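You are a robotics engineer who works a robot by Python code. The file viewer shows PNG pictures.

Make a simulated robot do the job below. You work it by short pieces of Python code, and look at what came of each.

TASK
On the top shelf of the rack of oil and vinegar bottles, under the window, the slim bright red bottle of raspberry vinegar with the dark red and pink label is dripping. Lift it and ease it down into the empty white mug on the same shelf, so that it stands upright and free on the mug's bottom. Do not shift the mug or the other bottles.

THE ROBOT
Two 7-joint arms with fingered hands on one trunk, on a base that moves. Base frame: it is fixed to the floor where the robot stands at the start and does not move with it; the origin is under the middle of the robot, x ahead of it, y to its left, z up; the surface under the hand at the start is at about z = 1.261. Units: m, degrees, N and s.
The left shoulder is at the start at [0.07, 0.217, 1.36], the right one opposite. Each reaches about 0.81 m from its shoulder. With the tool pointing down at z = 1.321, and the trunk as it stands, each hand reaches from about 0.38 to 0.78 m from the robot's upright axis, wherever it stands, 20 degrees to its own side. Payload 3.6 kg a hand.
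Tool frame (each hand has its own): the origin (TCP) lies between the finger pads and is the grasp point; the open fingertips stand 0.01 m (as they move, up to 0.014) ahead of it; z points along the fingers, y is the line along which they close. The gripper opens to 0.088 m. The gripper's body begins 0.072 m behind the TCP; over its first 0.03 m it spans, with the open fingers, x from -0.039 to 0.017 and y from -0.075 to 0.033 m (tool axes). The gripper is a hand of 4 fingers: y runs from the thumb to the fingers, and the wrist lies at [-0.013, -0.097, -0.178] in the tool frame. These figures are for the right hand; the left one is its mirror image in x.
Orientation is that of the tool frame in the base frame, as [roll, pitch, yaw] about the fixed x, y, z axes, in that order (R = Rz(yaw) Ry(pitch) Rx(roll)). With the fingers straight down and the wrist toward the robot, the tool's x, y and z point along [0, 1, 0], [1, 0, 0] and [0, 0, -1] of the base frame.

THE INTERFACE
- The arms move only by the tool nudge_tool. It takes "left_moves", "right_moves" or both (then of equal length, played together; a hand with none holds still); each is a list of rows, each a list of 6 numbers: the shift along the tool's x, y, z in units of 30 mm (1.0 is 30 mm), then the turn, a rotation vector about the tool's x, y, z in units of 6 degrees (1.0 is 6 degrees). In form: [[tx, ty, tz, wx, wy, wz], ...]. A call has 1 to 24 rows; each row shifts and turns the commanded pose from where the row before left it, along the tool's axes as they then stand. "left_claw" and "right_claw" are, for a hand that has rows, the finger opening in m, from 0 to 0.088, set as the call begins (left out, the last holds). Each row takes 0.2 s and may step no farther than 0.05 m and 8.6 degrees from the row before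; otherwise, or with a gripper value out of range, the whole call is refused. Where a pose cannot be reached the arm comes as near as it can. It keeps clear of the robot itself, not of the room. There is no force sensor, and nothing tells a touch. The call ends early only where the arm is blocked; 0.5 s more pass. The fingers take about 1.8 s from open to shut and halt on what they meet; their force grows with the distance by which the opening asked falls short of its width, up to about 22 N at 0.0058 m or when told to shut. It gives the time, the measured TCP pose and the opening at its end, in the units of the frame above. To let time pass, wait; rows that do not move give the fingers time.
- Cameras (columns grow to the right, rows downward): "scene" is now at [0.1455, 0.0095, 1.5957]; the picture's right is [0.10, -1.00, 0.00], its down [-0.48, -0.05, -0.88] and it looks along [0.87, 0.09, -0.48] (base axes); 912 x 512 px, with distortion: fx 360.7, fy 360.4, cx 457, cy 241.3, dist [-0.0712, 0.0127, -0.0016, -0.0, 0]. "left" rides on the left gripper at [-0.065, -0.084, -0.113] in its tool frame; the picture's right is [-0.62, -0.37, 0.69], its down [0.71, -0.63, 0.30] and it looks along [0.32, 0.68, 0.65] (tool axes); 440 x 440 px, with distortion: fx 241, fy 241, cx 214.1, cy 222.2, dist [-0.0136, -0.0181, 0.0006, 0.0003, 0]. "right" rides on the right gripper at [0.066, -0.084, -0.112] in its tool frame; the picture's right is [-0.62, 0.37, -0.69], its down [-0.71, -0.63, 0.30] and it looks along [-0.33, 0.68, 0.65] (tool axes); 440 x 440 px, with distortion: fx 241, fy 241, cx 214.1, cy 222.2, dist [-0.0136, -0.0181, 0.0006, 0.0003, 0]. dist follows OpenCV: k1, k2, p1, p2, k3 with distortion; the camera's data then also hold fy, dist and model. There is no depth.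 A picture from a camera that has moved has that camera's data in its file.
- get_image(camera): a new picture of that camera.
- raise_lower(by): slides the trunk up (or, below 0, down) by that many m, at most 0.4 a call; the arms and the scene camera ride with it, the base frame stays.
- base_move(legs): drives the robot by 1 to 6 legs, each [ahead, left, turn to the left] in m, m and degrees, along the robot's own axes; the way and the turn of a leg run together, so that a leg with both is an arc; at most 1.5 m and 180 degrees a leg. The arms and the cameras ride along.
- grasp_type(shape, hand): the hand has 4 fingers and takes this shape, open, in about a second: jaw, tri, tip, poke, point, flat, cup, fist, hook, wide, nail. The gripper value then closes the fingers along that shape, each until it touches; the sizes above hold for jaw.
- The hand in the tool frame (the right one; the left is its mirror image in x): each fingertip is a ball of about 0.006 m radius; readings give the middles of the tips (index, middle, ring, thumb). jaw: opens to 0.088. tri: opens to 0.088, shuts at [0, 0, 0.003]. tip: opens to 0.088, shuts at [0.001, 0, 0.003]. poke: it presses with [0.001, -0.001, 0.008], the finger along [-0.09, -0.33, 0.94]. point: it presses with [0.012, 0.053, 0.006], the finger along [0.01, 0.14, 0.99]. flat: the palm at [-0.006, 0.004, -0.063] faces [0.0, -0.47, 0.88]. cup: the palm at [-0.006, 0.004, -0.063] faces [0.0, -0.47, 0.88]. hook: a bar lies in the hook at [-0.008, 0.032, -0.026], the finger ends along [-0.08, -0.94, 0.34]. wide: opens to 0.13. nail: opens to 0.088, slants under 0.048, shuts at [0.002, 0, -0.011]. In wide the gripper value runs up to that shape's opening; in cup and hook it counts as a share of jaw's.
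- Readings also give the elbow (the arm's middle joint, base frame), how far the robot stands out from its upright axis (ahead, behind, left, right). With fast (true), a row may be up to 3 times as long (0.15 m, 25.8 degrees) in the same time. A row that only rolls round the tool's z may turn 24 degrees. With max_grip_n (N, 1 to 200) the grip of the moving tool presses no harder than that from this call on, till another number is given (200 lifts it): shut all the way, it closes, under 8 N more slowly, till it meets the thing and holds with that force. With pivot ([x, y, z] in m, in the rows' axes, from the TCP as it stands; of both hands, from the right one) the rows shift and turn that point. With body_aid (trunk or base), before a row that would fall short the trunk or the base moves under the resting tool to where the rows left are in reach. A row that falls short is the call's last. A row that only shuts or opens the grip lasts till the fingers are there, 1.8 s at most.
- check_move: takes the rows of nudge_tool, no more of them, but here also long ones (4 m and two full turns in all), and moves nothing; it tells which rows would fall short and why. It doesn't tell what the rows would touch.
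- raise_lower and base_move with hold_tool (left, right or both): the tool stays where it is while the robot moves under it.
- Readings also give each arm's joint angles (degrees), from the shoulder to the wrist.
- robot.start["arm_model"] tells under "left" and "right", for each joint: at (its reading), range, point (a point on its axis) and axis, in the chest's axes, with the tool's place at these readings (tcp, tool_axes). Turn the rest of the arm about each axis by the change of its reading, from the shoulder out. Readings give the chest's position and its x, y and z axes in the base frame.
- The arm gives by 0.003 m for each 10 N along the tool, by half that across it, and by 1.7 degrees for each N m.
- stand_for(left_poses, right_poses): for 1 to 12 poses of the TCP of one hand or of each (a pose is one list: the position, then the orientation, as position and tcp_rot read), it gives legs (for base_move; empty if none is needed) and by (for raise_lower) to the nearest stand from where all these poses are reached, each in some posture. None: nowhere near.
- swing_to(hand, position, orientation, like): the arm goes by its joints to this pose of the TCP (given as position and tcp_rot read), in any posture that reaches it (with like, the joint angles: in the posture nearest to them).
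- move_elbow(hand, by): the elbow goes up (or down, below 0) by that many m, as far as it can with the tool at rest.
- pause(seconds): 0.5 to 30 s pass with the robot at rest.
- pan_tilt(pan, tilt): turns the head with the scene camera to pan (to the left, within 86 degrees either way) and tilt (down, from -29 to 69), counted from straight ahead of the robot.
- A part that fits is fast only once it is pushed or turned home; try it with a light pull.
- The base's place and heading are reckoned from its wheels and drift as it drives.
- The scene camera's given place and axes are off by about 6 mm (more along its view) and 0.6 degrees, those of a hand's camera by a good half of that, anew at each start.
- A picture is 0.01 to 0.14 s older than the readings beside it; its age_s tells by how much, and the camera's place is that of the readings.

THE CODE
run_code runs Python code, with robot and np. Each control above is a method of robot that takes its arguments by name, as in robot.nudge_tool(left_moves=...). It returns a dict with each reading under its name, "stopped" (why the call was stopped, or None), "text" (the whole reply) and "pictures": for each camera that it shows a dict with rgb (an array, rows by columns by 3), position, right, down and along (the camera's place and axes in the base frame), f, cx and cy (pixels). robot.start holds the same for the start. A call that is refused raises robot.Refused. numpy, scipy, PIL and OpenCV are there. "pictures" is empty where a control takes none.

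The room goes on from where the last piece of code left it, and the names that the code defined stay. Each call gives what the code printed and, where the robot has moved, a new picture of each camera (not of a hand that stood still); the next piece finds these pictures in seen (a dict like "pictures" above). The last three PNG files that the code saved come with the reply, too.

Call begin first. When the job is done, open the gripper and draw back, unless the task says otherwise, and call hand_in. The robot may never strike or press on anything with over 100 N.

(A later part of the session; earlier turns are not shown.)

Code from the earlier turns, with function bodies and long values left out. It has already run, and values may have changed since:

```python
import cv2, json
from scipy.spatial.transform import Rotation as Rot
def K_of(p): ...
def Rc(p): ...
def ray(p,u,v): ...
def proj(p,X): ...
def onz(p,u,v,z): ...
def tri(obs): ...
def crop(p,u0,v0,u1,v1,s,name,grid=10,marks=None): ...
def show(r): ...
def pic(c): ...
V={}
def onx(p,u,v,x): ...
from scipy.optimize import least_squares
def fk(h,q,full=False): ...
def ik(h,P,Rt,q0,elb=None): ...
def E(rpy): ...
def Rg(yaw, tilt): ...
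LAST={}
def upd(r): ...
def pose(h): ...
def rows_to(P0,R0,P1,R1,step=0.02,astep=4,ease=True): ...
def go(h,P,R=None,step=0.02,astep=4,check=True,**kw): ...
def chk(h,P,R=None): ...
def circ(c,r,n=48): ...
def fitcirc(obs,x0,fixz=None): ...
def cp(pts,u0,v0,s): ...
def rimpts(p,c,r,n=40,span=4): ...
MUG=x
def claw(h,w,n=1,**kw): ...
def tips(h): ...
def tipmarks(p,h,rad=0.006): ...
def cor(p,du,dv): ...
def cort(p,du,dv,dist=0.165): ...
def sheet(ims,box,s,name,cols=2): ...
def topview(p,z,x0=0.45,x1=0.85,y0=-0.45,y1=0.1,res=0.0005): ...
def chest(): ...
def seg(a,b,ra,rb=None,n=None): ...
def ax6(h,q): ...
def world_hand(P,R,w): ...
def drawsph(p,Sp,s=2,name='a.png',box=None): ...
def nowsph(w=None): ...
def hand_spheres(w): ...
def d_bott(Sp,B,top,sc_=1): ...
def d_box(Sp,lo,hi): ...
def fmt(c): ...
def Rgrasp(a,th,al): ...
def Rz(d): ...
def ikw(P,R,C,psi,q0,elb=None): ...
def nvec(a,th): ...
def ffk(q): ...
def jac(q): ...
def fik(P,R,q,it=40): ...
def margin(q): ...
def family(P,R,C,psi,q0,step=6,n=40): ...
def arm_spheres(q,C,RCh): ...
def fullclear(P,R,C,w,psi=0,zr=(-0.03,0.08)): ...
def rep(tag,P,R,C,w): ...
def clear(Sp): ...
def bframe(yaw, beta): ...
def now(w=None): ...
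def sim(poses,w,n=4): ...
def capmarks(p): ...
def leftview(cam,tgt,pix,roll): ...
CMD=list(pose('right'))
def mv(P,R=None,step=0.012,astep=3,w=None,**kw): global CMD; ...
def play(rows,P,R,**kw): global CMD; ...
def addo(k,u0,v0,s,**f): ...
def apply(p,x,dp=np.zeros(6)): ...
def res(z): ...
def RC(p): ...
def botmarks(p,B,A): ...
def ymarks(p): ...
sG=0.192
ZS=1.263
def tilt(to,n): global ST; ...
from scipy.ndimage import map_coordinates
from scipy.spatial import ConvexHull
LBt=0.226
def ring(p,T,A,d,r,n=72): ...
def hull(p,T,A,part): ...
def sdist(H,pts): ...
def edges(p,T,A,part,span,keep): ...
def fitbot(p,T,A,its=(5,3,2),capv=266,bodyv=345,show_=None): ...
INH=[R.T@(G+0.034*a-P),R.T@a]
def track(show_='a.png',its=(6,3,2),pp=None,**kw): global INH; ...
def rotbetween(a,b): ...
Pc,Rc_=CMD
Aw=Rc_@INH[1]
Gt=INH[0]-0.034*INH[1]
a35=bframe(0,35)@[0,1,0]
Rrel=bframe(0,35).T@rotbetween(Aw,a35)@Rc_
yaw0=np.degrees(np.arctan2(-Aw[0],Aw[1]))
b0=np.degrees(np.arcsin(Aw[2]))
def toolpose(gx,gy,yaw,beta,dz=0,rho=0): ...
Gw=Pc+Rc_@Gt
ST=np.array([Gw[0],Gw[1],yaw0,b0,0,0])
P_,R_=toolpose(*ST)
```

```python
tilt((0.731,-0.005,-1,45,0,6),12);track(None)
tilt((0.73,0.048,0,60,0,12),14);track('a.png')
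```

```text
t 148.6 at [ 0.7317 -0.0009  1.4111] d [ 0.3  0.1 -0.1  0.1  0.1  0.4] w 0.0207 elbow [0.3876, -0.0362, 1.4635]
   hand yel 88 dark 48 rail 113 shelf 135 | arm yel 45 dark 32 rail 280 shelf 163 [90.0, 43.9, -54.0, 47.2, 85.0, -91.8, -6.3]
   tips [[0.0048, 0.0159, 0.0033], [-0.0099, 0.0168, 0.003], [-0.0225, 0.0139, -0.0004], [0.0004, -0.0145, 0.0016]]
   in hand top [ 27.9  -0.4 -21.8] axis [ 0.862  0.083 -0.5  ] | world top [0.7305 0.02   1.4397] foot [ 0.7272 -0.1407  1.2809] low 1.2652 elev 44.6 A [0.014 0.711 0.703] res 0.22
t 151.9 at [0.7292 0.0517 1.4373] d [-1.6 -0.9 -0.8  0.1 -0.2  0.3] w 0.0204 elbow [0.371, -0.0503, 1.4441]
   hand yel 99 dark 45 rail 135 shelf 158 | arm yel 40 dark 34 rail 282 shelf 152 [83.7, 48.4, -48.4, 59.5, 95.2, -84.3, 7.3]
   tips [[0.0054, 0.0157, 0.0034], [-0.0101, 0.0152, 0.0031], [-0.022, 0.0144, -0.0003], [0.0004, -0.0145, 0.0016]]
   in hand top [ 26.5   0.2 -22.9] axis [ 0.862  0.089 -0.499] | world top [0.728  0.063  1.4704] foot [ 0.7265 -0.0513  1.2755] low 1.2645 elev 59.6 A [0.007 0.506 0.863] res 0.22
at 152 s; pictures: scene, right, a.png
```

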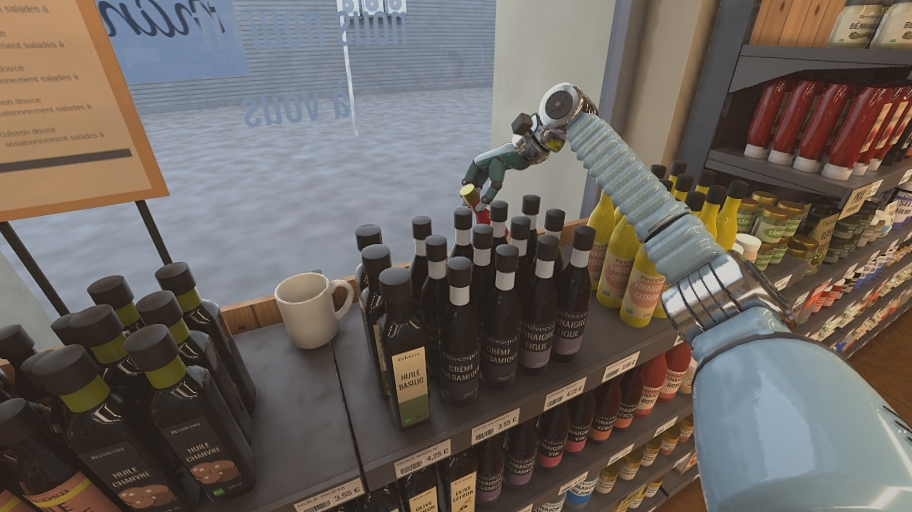

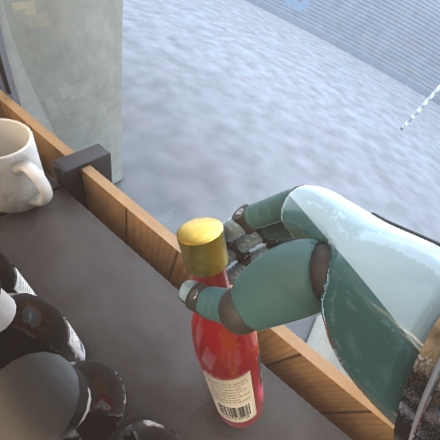

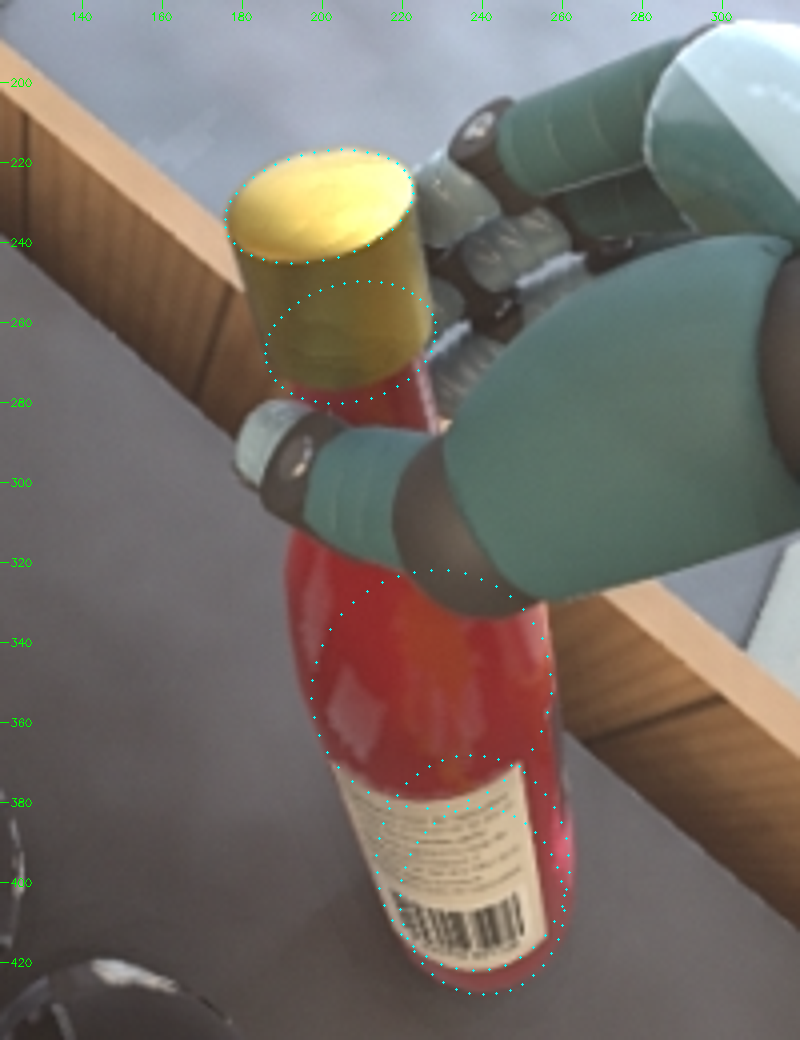

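```python
tilt((0.73,0.078,0,75,0.001,12),12);track(None)
tilt((0.73,0.092,0,90,0.004,12),14);track('a.png')
ims=[pic('right')['rgb']]
for i in range(3):
    upd(robot.pause(seconds=1.5));print(LAST['right_grip_width'],LAST['right_fingertips']);ims.append(pic('right')['rgb'])
    if LAST['right_grip_width']<0.018: mv(CMD[0]-[0,0,0.004]);break
sheet(ims,(130,180,310,440),3,'b.png',cols=4)
```

```text
t 154.6 at [0.7302 0.0828 1.453 ] d [-0.6 -0.1 -1.3 -0.1 -0.2  0.4] w 0.02 elbow [0.3695, -0.0495, 1.4277]
   hand yel 100 dark 38 rail 146 shelf 170 | arm yel 36 dark 28 rail 263 shelf 137 [78.5, 47.6, -42.3, 60.4, 103.9, -80.3, 11.7]
   tips [[0.0054, 0.0157, 0.0034], [-0.0097, 0.0173, 0.0022], [-0.022, 0.0144, -0.0003], [0.0004, -0.0145, 0.0016]]
   in hand top [ 26.3   1.6 -23.3] axis [ 0.857  0.087 -0.507] | world top [0.7304 0.0852 1.4881] foot [0.7288 0.0264 1.2699] low 1.2644 elev 74.9 A [0.007 0.26  0.965] res 0.30
t 158.0 at [0.7296 0.0976 1.4593] d [-1.2  0.8 -0.4 -0.1 -0.2  0.5] w 0.0195 elbow [0.3655, -0.0587, 1.4039]
   hand yel 93 dark 25 rail 150 shelf 174 | arm yel 26 dark 35 rail 228 shelf 120 [72.6, 48.8, -39.1, 61.8, 116.2, -74.1, 13.1]
   tips [[0.0049, 0.0147, 0.0025], [-0.0094, 0.0166, 0.0032], [-0.0235, 0.0132, -0.001], [0.0, -0.0144, 0.002]]
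   in hand top [ 22.4  -0.8 -27.3] axis [ 0.824  0.066 -0.562] | world top [0.7289 0.085  1.4924] foot [0.7285 0.0998 1.2668] low 1.2655 elev 86.3 A [ 0.002 -0.065  0.998] res 0.32
0.0195 [[0.0049, 0.0147, 0.0025], [-0.0094, 0.0166, 0.0032], [-0.0235, 0.0132, -0.001], [0.001, -0.014, 0.0022]]
0.0195 [[0.0049, 0.0147, 0.0025], [-0.0094, 0.0166, 0.0032], [-0.0235, 0.0132, -0.001], [0.001, -0.014, 0.0022]]
0.0195 [[0.0049, 0.0147, 0.0025], [-0.0094, 0.0166, 0.0032], [-0.0235, 0.0132, -0.001], [0.001, -0.014, 0.0022]]
at 163 s; pictures: scene, right, a.png
```

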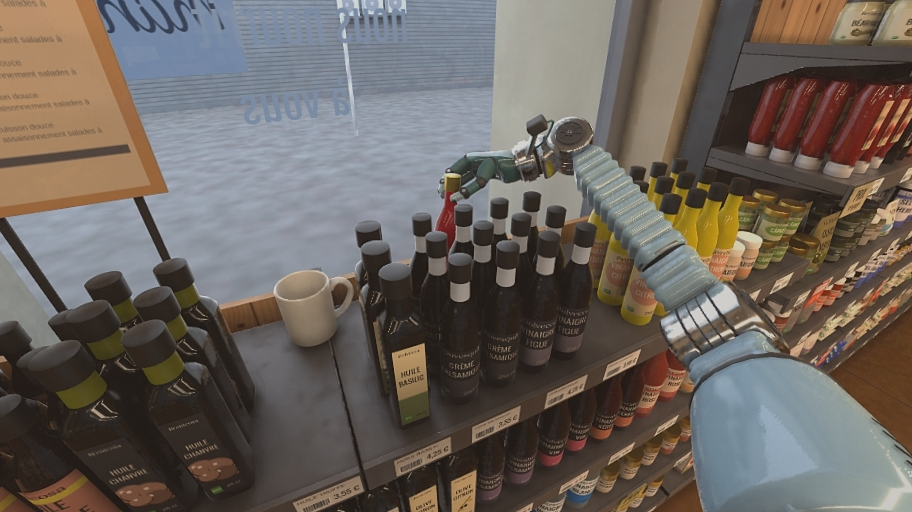

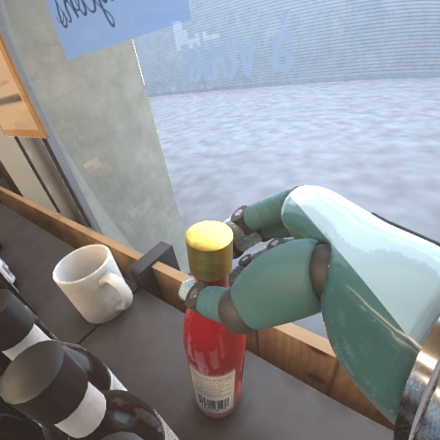

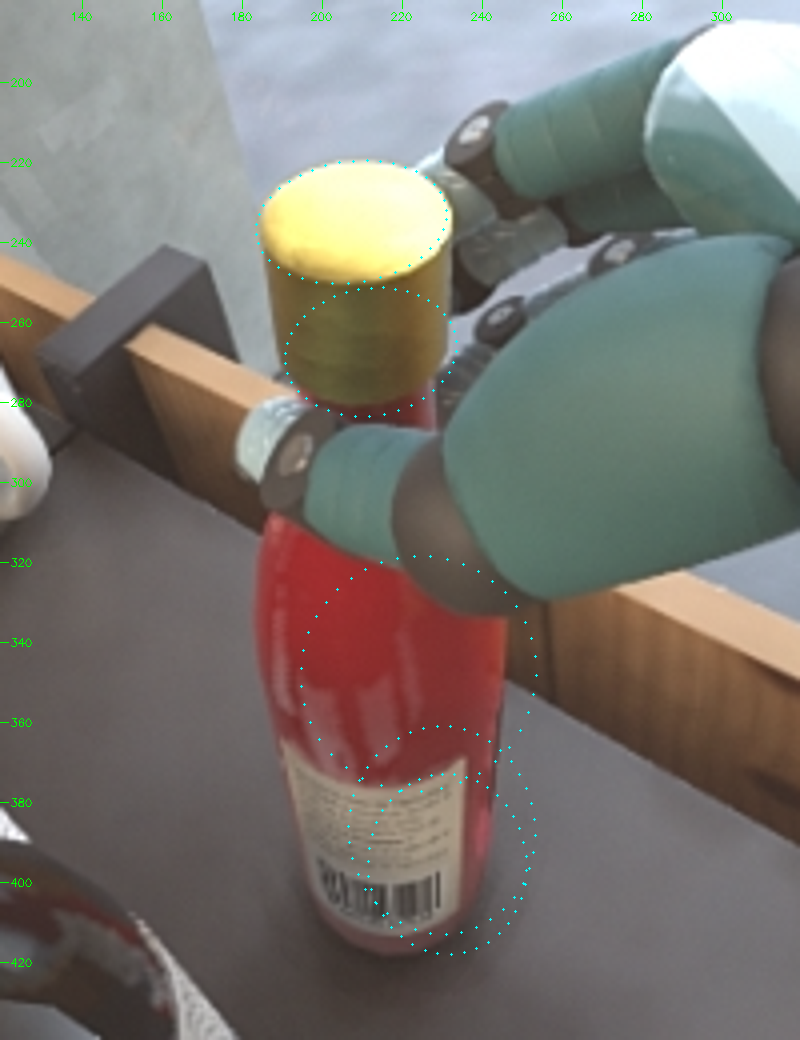

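```python
sheet(ims,(160,200,280,440),3,'c.png',cols=4)
P,R=pose('right');p=RC(seen['right'])
def init_from(p,top,foot):
    global INH
    P,R=pose('right');o,d=ray(p,*top);T=o+d*np.linalg.norm(P+R@INH[0]-o);o,d=ray(p,*foot)
    b=d@(o-T);t=-b+np.sqrt(b*b-((o-T)@(o-T)-LBt**2));A=(T-(o+d*t))/LBt;INH=[R.T@(T-P),R.T@A]
init_from(p,(209,235),(218,396));track(None,pp=seen['right']);T,A=track('a.png',pp=seen['right'],its=(3,2))
p=seen['scene'];crop(p,400,110,600,260,5,'b.png',grid=20,marks=np.vstack([ring(cor(p,-1,2),T,A,d,r,24) for d,r in [(0,.0125),(.0245,.0125),(.05,.011),(.1,.0238)]]))
```

```text
in hand top [ 21.9  -0.9 -28.1] axis [ 0.785  0.088 -0.613] | world top [0.7291 0.0845 1.4922] foot [0.7206 0.1121 1.2681] low 1.2654 elev 82.7 A [ 0.038 -0.122  0.992] res 0.21
   in hand top [ 22.   -1.  -28.2] axis [ 0.785  0.087 -0.613] | world top [0.7289 0.0844 1.4923] foot [0.7206 0.1121 1.2682] low 1.2655 elev 82.7 A [ 0.037 -0.122  0.992] res 0.24
at 163 s; pictures: c.png, a.png, b.png
```

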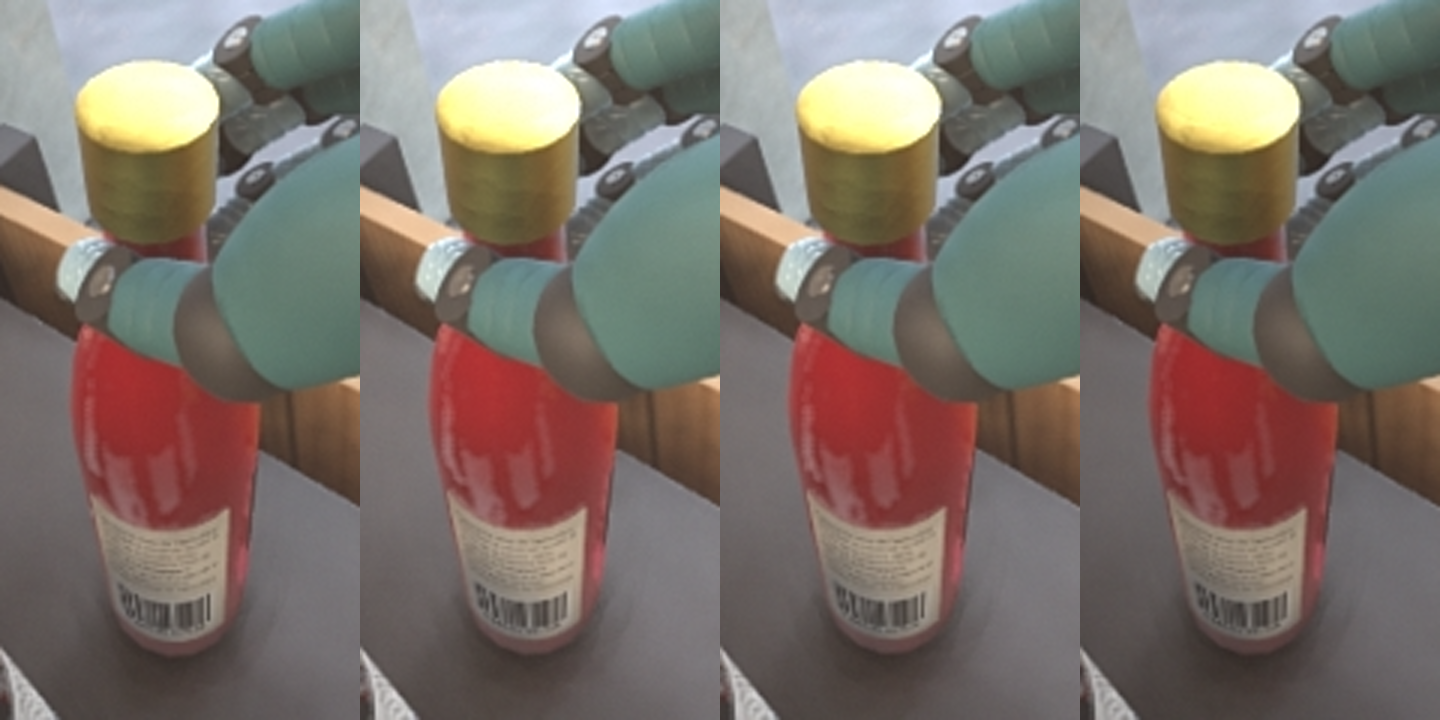

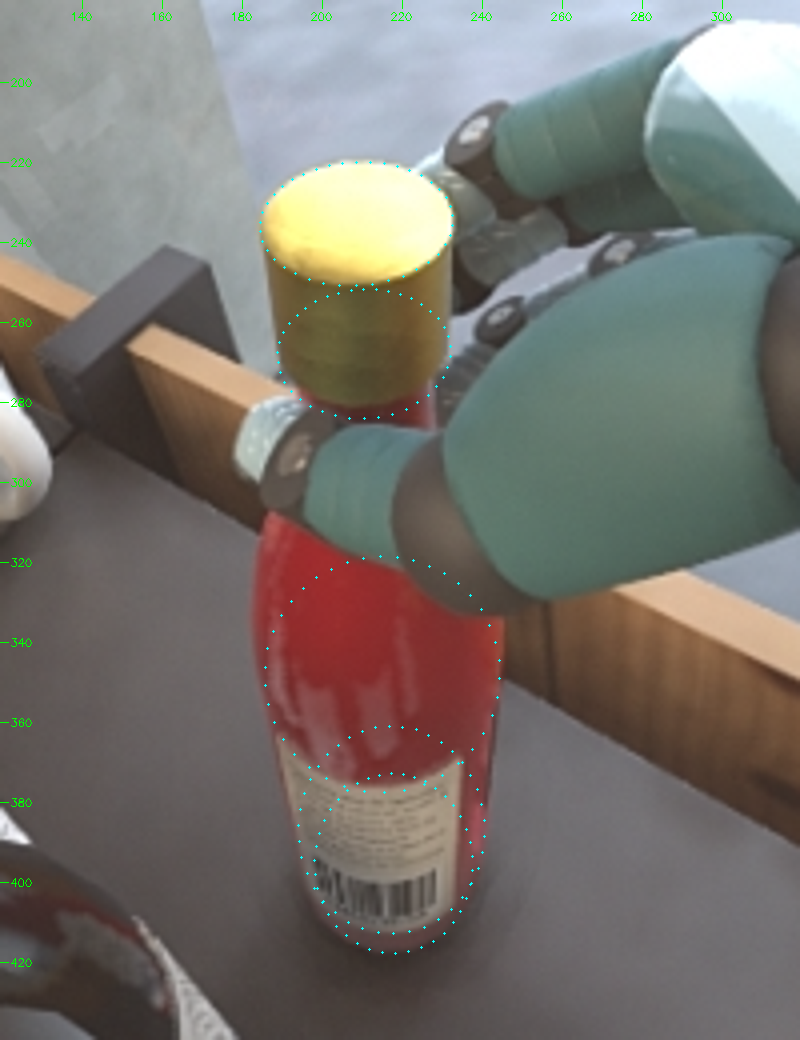

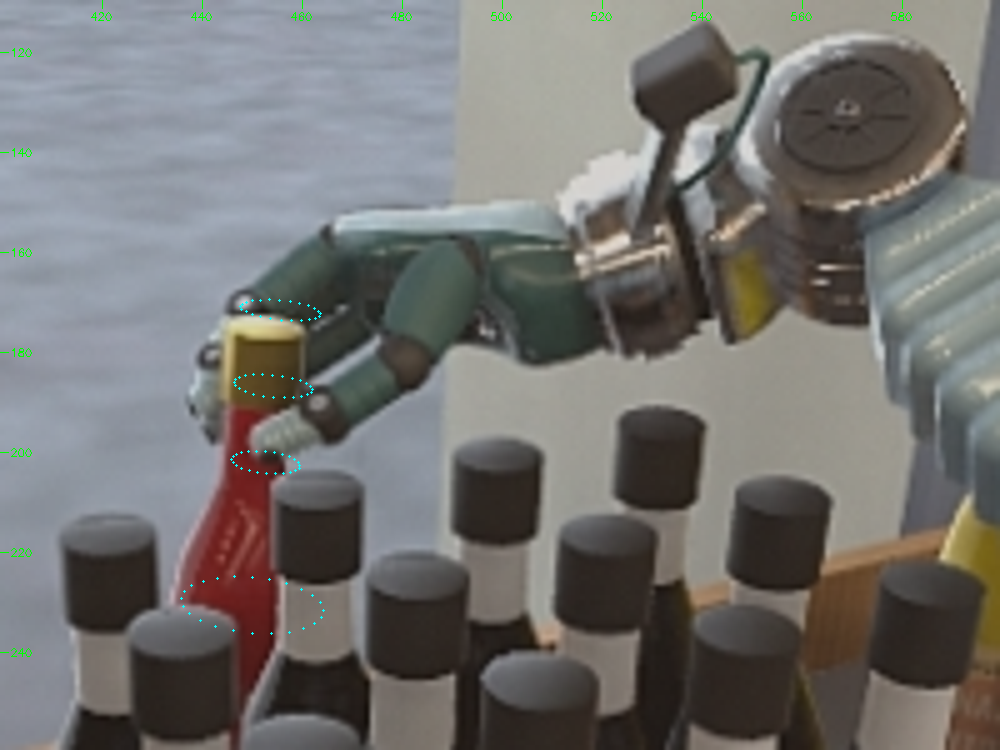

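```python
def about(piv,Rw,d=(0,0,0)):
    return piv+Rw@(CMD[0]-piv)+np.array(d),Rw@CMD[1]
foot=T-LBt*A;hd=np.r_[A[:2],0];hd/=np.linalg.norm(hd);piv=foot+0.021*hd-[0,0,0.021*np.hypot(*A[:2])]
Rw=rotbetween(A,np.array([0,0,1.]));Pn,Rn=about(piv,Rw,(0,0,-0.002));print(piv,Pn)
sim([(Pn,Rn)],0.02)
mv(CMD[0]-[0,0,0.002],step=0.002)
mv(Pn,Rn,step=0.004,astep=1)
T,A=track('a.png');T,A=track('a.png',its=(3,2));print(LAST['right_fingertips'])
```

```text
[0.7267 0.092  1.2655] [0.7237 0.1206 1.4557]
[0.724 0.121 1.456] e0 hand yel 99 dark 21 rail 149 shelf 172 | arm yel 31 dark 17 rail 232 shelf 121 [ 73.  50. -42.  70. 111. -71.  17.] elb [ 0.361 -0.064  1.407]
t 163.2 at [0.7296 0.0973 1.4575] d [-1.2  0.5 -0.2 -0.1 -0.2  0.5] w 0.0195 elbow [0.3643, -0.0535, 1.4061]
   hand yel 92 dark 25 rail 148 shelf 172 | arm yel 27 dark 34 rail 226 shelf 119 [72.6, 48.6, -39.2, 61.6, 116.1, -74.1, 13.0]
t 165.7 at [0.7229 0.1205 1.4553] d [-0.8 -0.1 -0.4  0.3  0.1  0.1] w 0.0195 elbow [0.3564, -0.0629, 1.4069]
   hand yel 118 dark 20 rail 150 shelf 171 | arm yel 42 dark 18 rail 246 shelf 124 [72.6, 50.3, -41.2, 70.0, 110.8, -71.2, 16.7]
   in hand top [ 23.1   0.9 -25.2] axis [ 0.78   0.102 -0.617] | world top [0.7223 0.1143 1.4889] foot [0.7175 0.1167 1.2629] low 1.2624 elev 88.6 A [ 0.021 -0.011  1.   ] res 0.24
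   in hand top [ 23.    1.1 -25. ] axis [ 0.781  0.106 -0.616] | world top [0.7225 0.1143 1.4887] foot [0.717  0.1165 1.2628] low 1.2623 elev 88.5 A [ 0.024 -0.01   1.   ] res 0.24
[[0.0049, 0.0147, 0.0025], [-0.0094, 0.0166, 0.0032], [-0.023, 0.0132, -0.0013], [0.001, -0.014, 0.0022]]
at 166 s; pictures: scene, right, a.png
```

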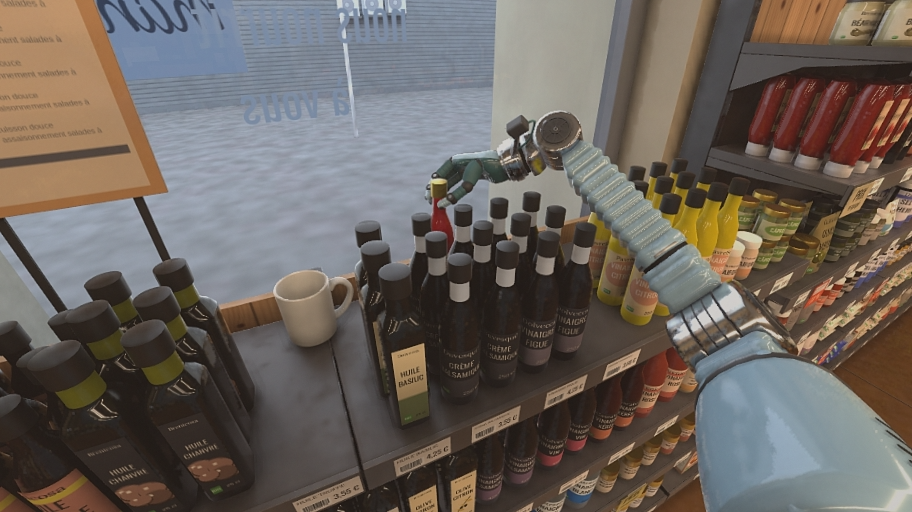

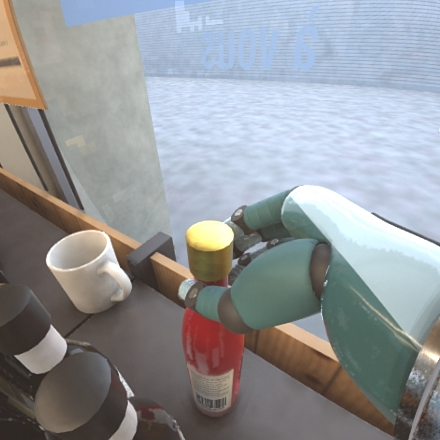

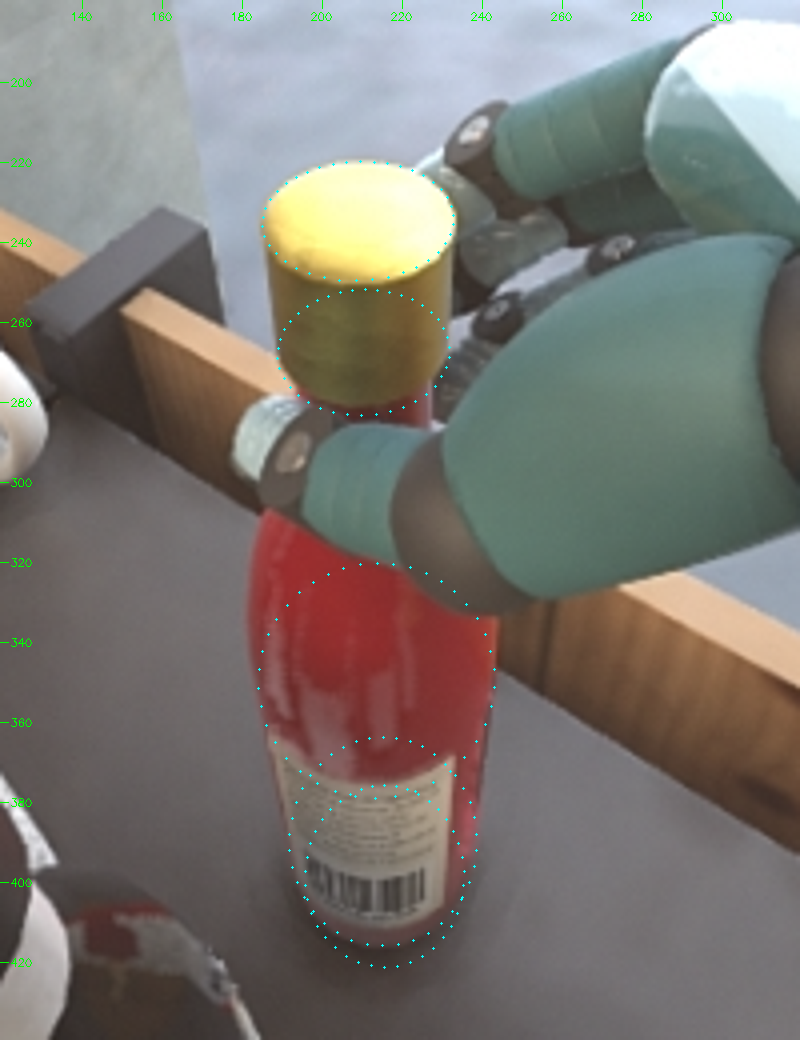

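```python
def arc_edge(p,T,A,d,sign,span):
    # near-side arc of the white label's edge; sign +1: white below, -1: white above
    v=p['position']-(T-d*A);v-=A*(v@A);v/=np.linalg.norm(v);h=np.cross(A,v);an=np.radians(np.linspace(-60,60,25))
    X=T-d*A+0.0238*(np.outer(np.cos(an),v)+np.outer(np.sin(an),h));q=proj(p,X);q2=proj(p,X-0.002*A);n=(q2-q);n/=np.linalg.norm(n,axis=1)[:,None]
    g=cv2.GaussianBlur(p['rgb'][...,1].astype(np.float32),(0,0),0.6);tt=np.linspace(-span,span,int(8*span)+1);out=[];gs=[]
    for a,m in zip(q,n):
        xy=a+tt[:,None]*m;val=map_coordinates(g,[xy[:,1],xy[:,0]],order=1,mode='nearest');gr=sign*(val[4:]-val[:-4])*np.exp(-0.3*(tt[2:-2]/span)**2);k=gr.argmax()
        if 0<k<len(gr)-1: out.append(xy[k+2]);gs.append(gr[k])
    out=np.array(out).reshape(-1,2);gs=np.array(gs)
    return out[gs>max(6,0.5*np.percentile(gs,80))] if len(gs) else out
def rdist(p,T,A,d,pts):
    q=ring(p,T,A,d,0.0238);return sdist(q[ConvexHull(q).vertices],pts)
DL1,DL2=0.117,0.2006
def fitbot(p,T,A,its=(5,3,2),capv=266,bodyv=345,low=True):
    T=np.array(T);A=np.array(A)/np.linalg.norm(A)
    for sp in its:
        ax=proj(p,np.array([T-0.11*A,T-LBt*A]));ad=(ax[1]-ax[0])/np.linalg.norm(ax[1]-ax[0]);q0=proj(p,T-0.118*A)[0]
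        ec=edges(p,T,A,'cap',sp,lambda a,n:a[1]<capv);eb=edges(p,T,A,'body',sp,lambda a,n:(a-q0)@ad>0 and a[1]>bodyv and a[1]<437 and n@ad<0.4).reshape(-1,2)
        e1_=arc_edge(p,T,A,DL1,1,sp+1);e2_=arc_edge(p,T,A,DL2,-1,sp+1) if low else np.zeros((0,2))
        e1=np.cross(A,[0.3,0.2,0.1]);e1/=np.linalg.norm(e1);e2=np.cross(A,e1)
        def un(x):
            a=A+(x[3]*e1+x[4]*e2)/200;return T+x[:3]/1000,a/np.linalg.norm(a)
        def f(x):
            t,a=un(x-10);return np.r_[sdist(hull(p,t,a,'cap'),ec),sdist(hull(p,t,a,'body'),eb),rdist(p,t,a,DL1,e1_),rdist(p,t,a,DL2,e2_),(x-10)*0.05]
        s=least_squares(f,np.full(5,10.),loss='soft_l1',f_scale=0.5,diff_step=0.01);T,A=un(s.x-10)
    return T,A,np.median(np.abs(s.fun))
track(None);track(None,its=(3,2))
mv(CMD[0]-[0,0,0.002],step=0.001);T,A=track('a.png',its=(3,2))
```

```text
in hand top [ 22.8   1.1 -24.9] axis [ 0.778  0.089 -0.623] | world top [0.7225 0.1144 1.4885] foot [0.7204 0.1189 1.2626] low 1.2621 elev 88.7 A [ 0.009 -0.02   1.   ] res 0.27
   in hand top [ 22.9   1.1 -25. ] axis [ 0.778  0.089 -0.622] | world top [0.7225 0.1144 1.4887] foot [0.7204 0.1188 1.2627] low 1.2623 elev 88.7 A [ 0.01 -0.02  1.  ] res 0.26
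t 167.0 at [0.7229 0.1208 1.455 ] d [-0.8  0.2  1.3  0.4  0.1  0.1] w 0.0195 elbow [0.358, -0.0634, 1.4025]
   hand yel 118 dark 19 rail 149 shelf 171 | arm yel 43 dark 17 rail 244 shelf 122 [72.5, 50.2, -41.1, 69.9, 110.9, -71.2, 16.5]
   in hand top [ 23.2   1.  -25.1] axis [ 0.779  0.089 -0.621] | world top [0.7224 0.1147 1.4886] foot [0.7203 0.1192 1.2627] low 1.2622 elev 88.7 A [ 0.009 -0.02   1.   ] res 0.26
at 167 s; pictures: scene, a.png
```

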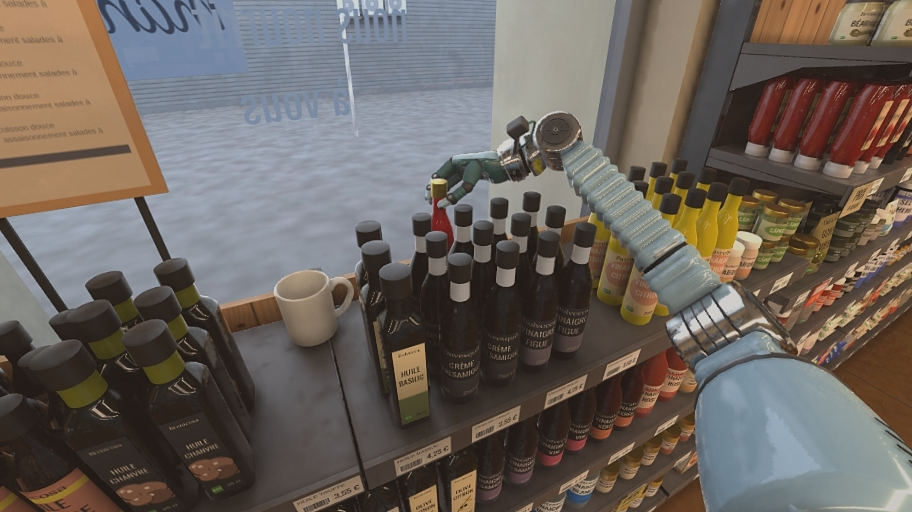

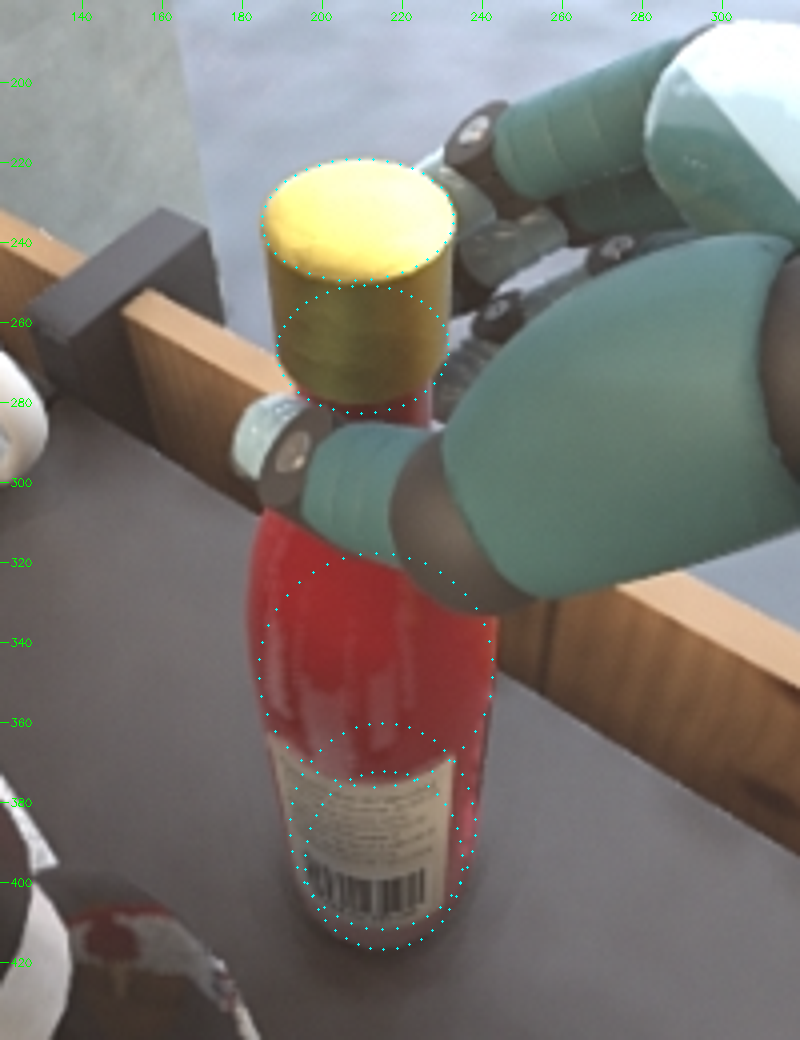

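```python
claw('right',0.024,3);track(None,its=(5,3,2))
claw('right',0.034,3);upd(robot.pause(seconds=1));track(None,its=(5,3,2));T,A=track('a.png',its=(3,2))
p=pic('scene');crop(p,400,110,600,260,5,'b.png',grid=20)
```

```text
right width 0.0216 [[0.0059, 0.0172, 0.004], [-0.0094, 0.0166, 0.0032], [-0.023, 0.0148, -0.0015], [0.0012, -0.0188, 0.0023]] [0.7225, 0.1211, 1.4539] None
   in hand top [ 24.8   1.  -24.6] axis [ 0.777  0.085 -0.624] | world top [0.7217 0.1166 1.4886] foot [0.7197 0.1202 1.2626] low 1.2622 elev 89.0 A [ 0.009 -0.016  1.   ] res 0.43
right width 0.0328 [[0.0051, 0.0227, 0.0027], [-0.0089, 0.022, 0.0036], [-0.0232, 0.0223, -0.0002], [0.0, -0.0242, 0.0031]] [0.7226, 0.1209, 1.4538] None
   in hand top [ 26.4  -0.2 -22.5] axis [ 0.787  0.077 -0.612] | world top [0.72   0.1186 1.4885] foot [0.7204 0.1195 1.2625] low 1.2624 elev 89.7 A [-0.002 -0.004  1.   ] res 0.21
   in hand top [ 26.4  -0.1 -22.5] axis [ 0.787  0.078 -0.612] | world top [0.72   0.1187 1.4884] foot [0.7203 0.1195 1.2624] low 1.2623 elev 89.8 A [-0.001 -0.004  1.   ] res 0.25
at 171 s; pictures: scene, right, a.png, b.png
```

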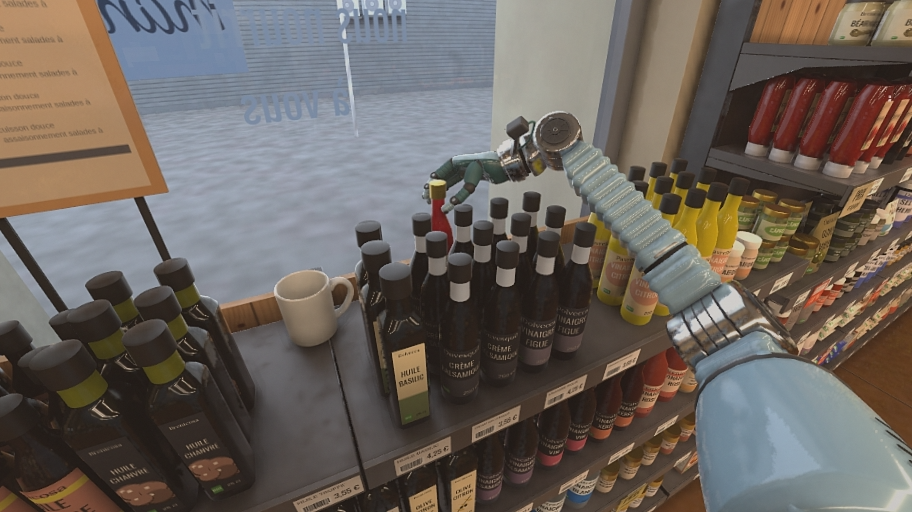

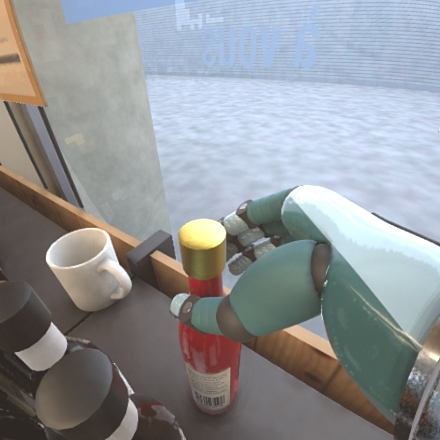

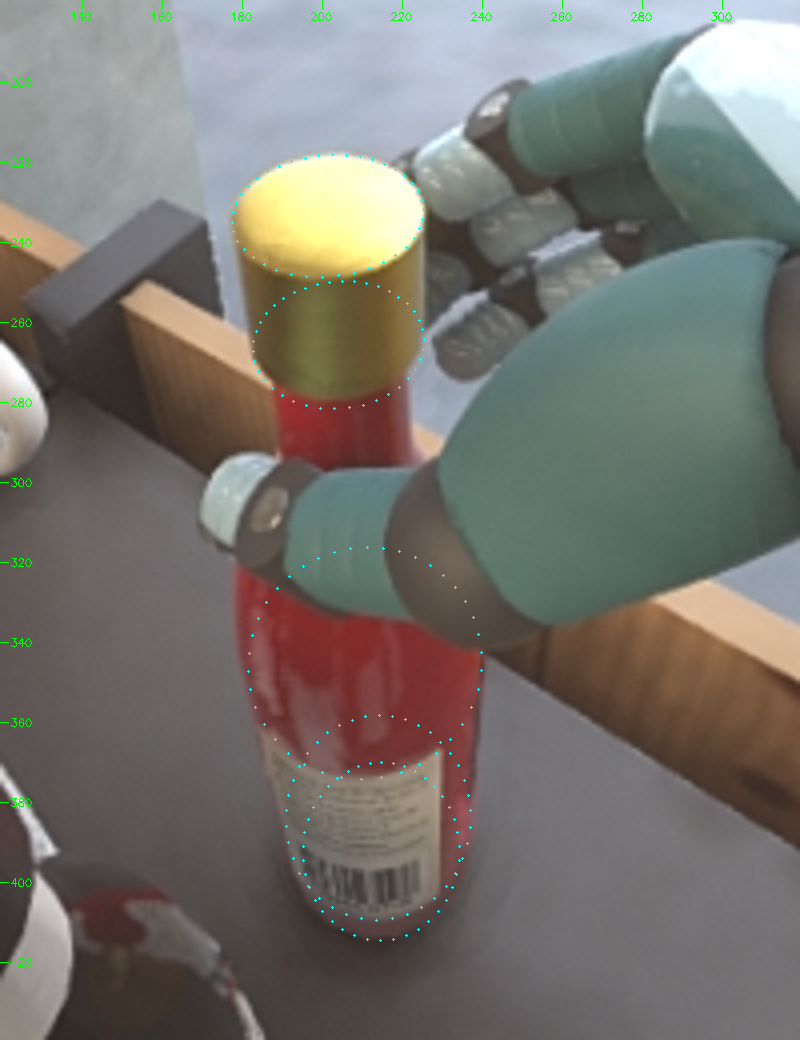

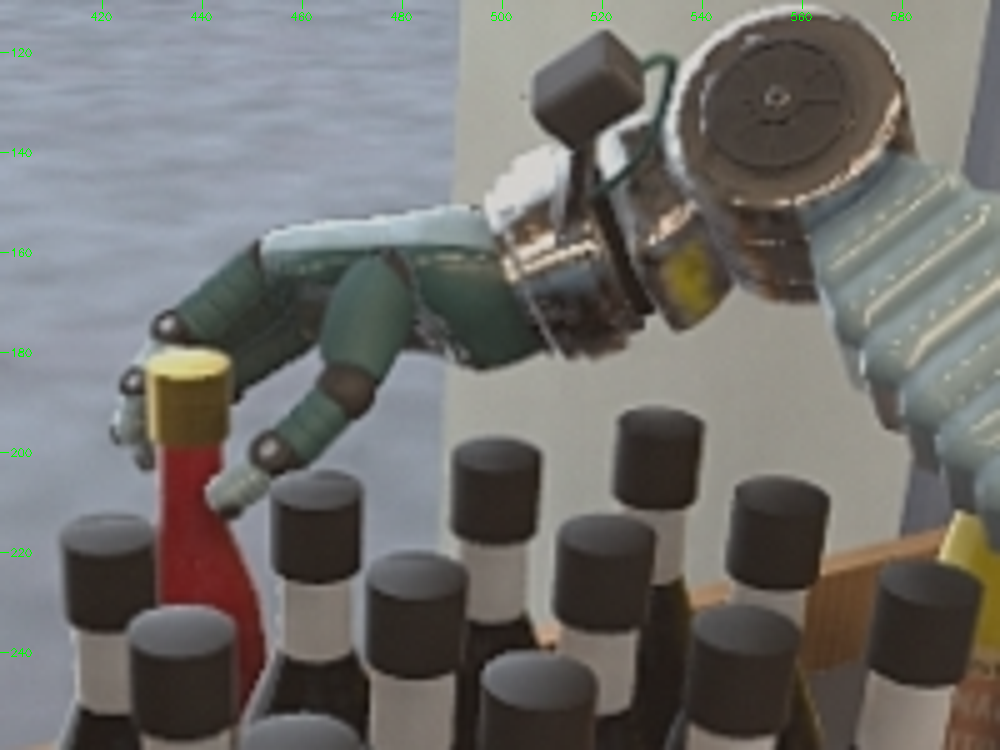

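```python
BOT=np.array([0.720,0.119]);V['u1']=seen['right']
x=MUG.copy();x[:2]+=[-0.002,0]
for it,sp in enumerate((5,3,2)):
    ob=[(RC(V[k]),rimpts(RC(V[k]),x[:3],x[3],span=sp)) for k in ('m1','m2','m3')]
    x,e=fitcirc(ob,x)
print('rim',x,e);MUG2=x
for k in ('m1','m2','m3'):
    p=RC(V[k]);print(k,fitcirc([(p,rimpts(p,x[:3],x[3],span=2))],x,x[2]))
def Rside(az,al):
    # az: heading of the hand's own axis; tool z points 28.6 deg left of it and al down
    ph=np.radians(az+28.6);a=np.radians(al);f=np.array([np.cos(ph),np.sin(ph),0]);up=np.array([0,0,1.])
    z=f*np.cos(a)-up*np.sin(a);xx=up*np.cos(a)+f*np.sin(a);return np.stack([xx,np.cross(z,xx),z],1)
def grasp_at(xy,z,az,al=5,d=0.005):
    R=Rside(az,al);return np.r_[xy,z]+d*R[:,2],R
print('now z',CMD[1][:,2],CMD[1][:,0])
s=V['s11']
for uv in [(397,271),(376,247),(368,227),(148,332),(157,298),(172,265),(92,316),(48,358)]: print(uv,onz(cor(s,-1,2),*uv,1.476))
for az in (76,82):
  print(az)
  sim([grasp_at(BOT,1.453,az,20),grasp_at(BOT,1.453,az),grasp_at(BOT,1.51,az),grasp_at(BOT,1.575,az),grasp_at([0.72,0.22],1.58,50),grasp_at(MUG2[:2],1.58,20),grasp_at(MUG2[:2],1.58,-5),grasp_at(MUG2[:2],1.52,-5),grasp_at(MUG2[:2],1.458,-5)],0.03)
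```

```text
rim [0.7354 0.3452 1.3522 0.0384] 0.5053211212504813
m1 (array([0.7352, 0.3454, 1.3523, 0.0385]), np.float64(0.48774577519743406))
m2 (array([0.7361, 0.3451, 1.3522, 0.0384]), np.float64(0.28701331366055094))
m3 (array([0.7349, 0.3449, 1.3526, 0.0384]), np.float64(0.2402254395239261))
now z [-0.1189  0.7831 -0.6104] [-0.1975  0.5838  0.7875]
(397, 271) [0.5297 0.2434 1.476 ]
(376, 247) [0.5844 0.2504 1.476 ]
(368, 227) [0.6356 0.2471 1.476 ]
(148, 332) [0.5301 0.4548 1.476 ]
(157, 298) [0.5799 0.4581 1.476 ]
(172, 265) [0.6395 0.4561 1.476 ]
(92, 316) [0.574  0.5073 1.476 ]
(48, 358) [0.5279 0.5214 1.476 ]
76
[0.719 0.124 1.451] e0 hand yel 111 dark 10 rail 142 shelf 162 | arm yel 34 dark 19 rail 198 shelf 101 [ 67.  48. -37.  64. 122. -73.  19.] elb [ 0.365 -0.055  1.386]
[0.719 0.124 1.453] e0 hand yel 107 dark 11 rail 132 shelf 155 | arm yel 26 dark 17 rail 160 shelf 76 [ 60.  46. -32.  64. 132. -70.  20.] elb [ 0.36  -0.051  1.362]
[0.719 0.124 1.51 ] e0 hand yel 110 dark 11 rail 146 shelf 170 | arm yel 28 dark 19 rail 171 shelf 82 [ 68.  45. -33.  62. 130. -72.  26.] elb [ 0.372 -0.048  1.387]
[0.719 0.124 1.575] e0 hand yel 113 dark 34 rail 203 shelf 229 | arm yel 37 dark 19 rail 220 shelf 107 [ 79.  43. -35.  56. 128. -75.  31.] elb [ 0.387 -0.038  1.423]
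[0.721 0.225 1.58 ] e0 hand yel 151 dark 69 rail 253 shelf 279 | arm yel 51 dark 1 rail 275 shelf 122 [ 79.  55. -51.  96.  94. -34.  80.] elb [ 0.349 -0.077  1.424]
[0.739 0.349 1.58 ] e0 hand yel 278 dark 65 rail 149 shelf 282 | arm yel 109 dark -4 rail 308 shelf 130 [ 87.  31. -63. 102.  21. -64. 146.] elb [0.423 0.016 1.441]
[0.74  0.347 1.58 ] e0 hand yel 429 dark 72 rail 141 shelf 282 | arm yel 142 dark -7 rail 276 shelf 132 [ 92.  18. -69.  94.   7. -92. 155.] elb [0.444 0.079 1.461]
[0.74  0.347 1.52 ] e0 hand yel 437 dark 38 rail 141 shelf 222 | arm yel 169 dark -31 rail 276 shelf 118 [ 86.  20. -73.  99.   2. -92. 161.] elb [0.442 0.068 1.433]
[0.74  0.347 1.458] e0 hand yel 428 dark 33 rail 141 shelf 160 | arm yel 160 dark -37 rail 271 shelf 92 [ 81.  22. -77. 101.  -3. -91. 167.] elb [0.438 0.061 1.405]
82
[0.718 0.123 1.451] e0 hand yel 113 dark 18 rail 142 shelf 162 | arm yel 40 dark 17 rail 187 shelf 102 [ 72.  43. -38.  55. 123. -81.  13.] elb [ 0.383 -0.038  1.396]
[0.718 0.124 1.453] e0 hand yel 110 dark 24 rail 130 shelf 155 | arm yel 33 dark 9 rail 148 shelf 78 [ 65.  42. -33.  54. 132. -79.  16.] elb [ 0.38  -0.034  1.373]
[0.718 0.124 1.51 ] e0 hand yel 113 dark 25 rail 144 shelf 170 | arm yel 35 dark 10 rail 159 shelf 84 [ 73.  41. -34.  52. 131. -81.  22.] elb [ 0.39  -0.031  1.4  ]
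[0.718 0.124 1.575] e0 hand yel 116 dark 44 rail 201 shelf 229 | arm yel 41 dark 7 rail 210 shelf 111 [ 84.  38. -36.  45. 128. -84.  26.] elb [ 0.403 -0.018  1.44 ]
[0.721 0.225 1.58 ] e0 hand yel 151 dark 69 rail 252 shelf 279 | arm yel 53 dark -1 rail 268 shelf 121 [ 79.  55. -51.  96.  94. -34.  80.] elb [ 0.349 -0.077  1.424]
[0.739 0.349 1.58 ] e0 hand yel 278 dark 65 rail 149 shelf 282 | arm yel 109 dark -4 rail 308 shelf 130 [ 87.  31. -63. 102.  21. -64. 146.] elb [0.423 0.016 1.441]
[0.74  0.347 1.58 ] e0 hand yel 429 dark 72 rail 141 shelf 282 | arm yel 142 dark -7 rail 276 shelf 133 [ 92.  18. -69.  94.   7. -92. 155.] elb [0.444 0.079 1.462]
[0.74  0.347 1.52 ] e0 hand yel 437 dark 38 rail 141 shelf 222 | arm yel 169 dark -31 rail 276 shelf 118 [ 86.  20. -73.  99.   3. -92. 161.] elb [0.442 0.068 1.433]
[0.74  0.347 1.458] e0 hand yel 428 dark 33 rail 141 shelf 160 | arm yel 160 dark -37 rail 271 shelf 92 [ 81.  22. -78. 101.  -3. -91. 167.] elb [0.438 0.061 1.406]
at 171 s; pictures: none, as the robot has not moved
```

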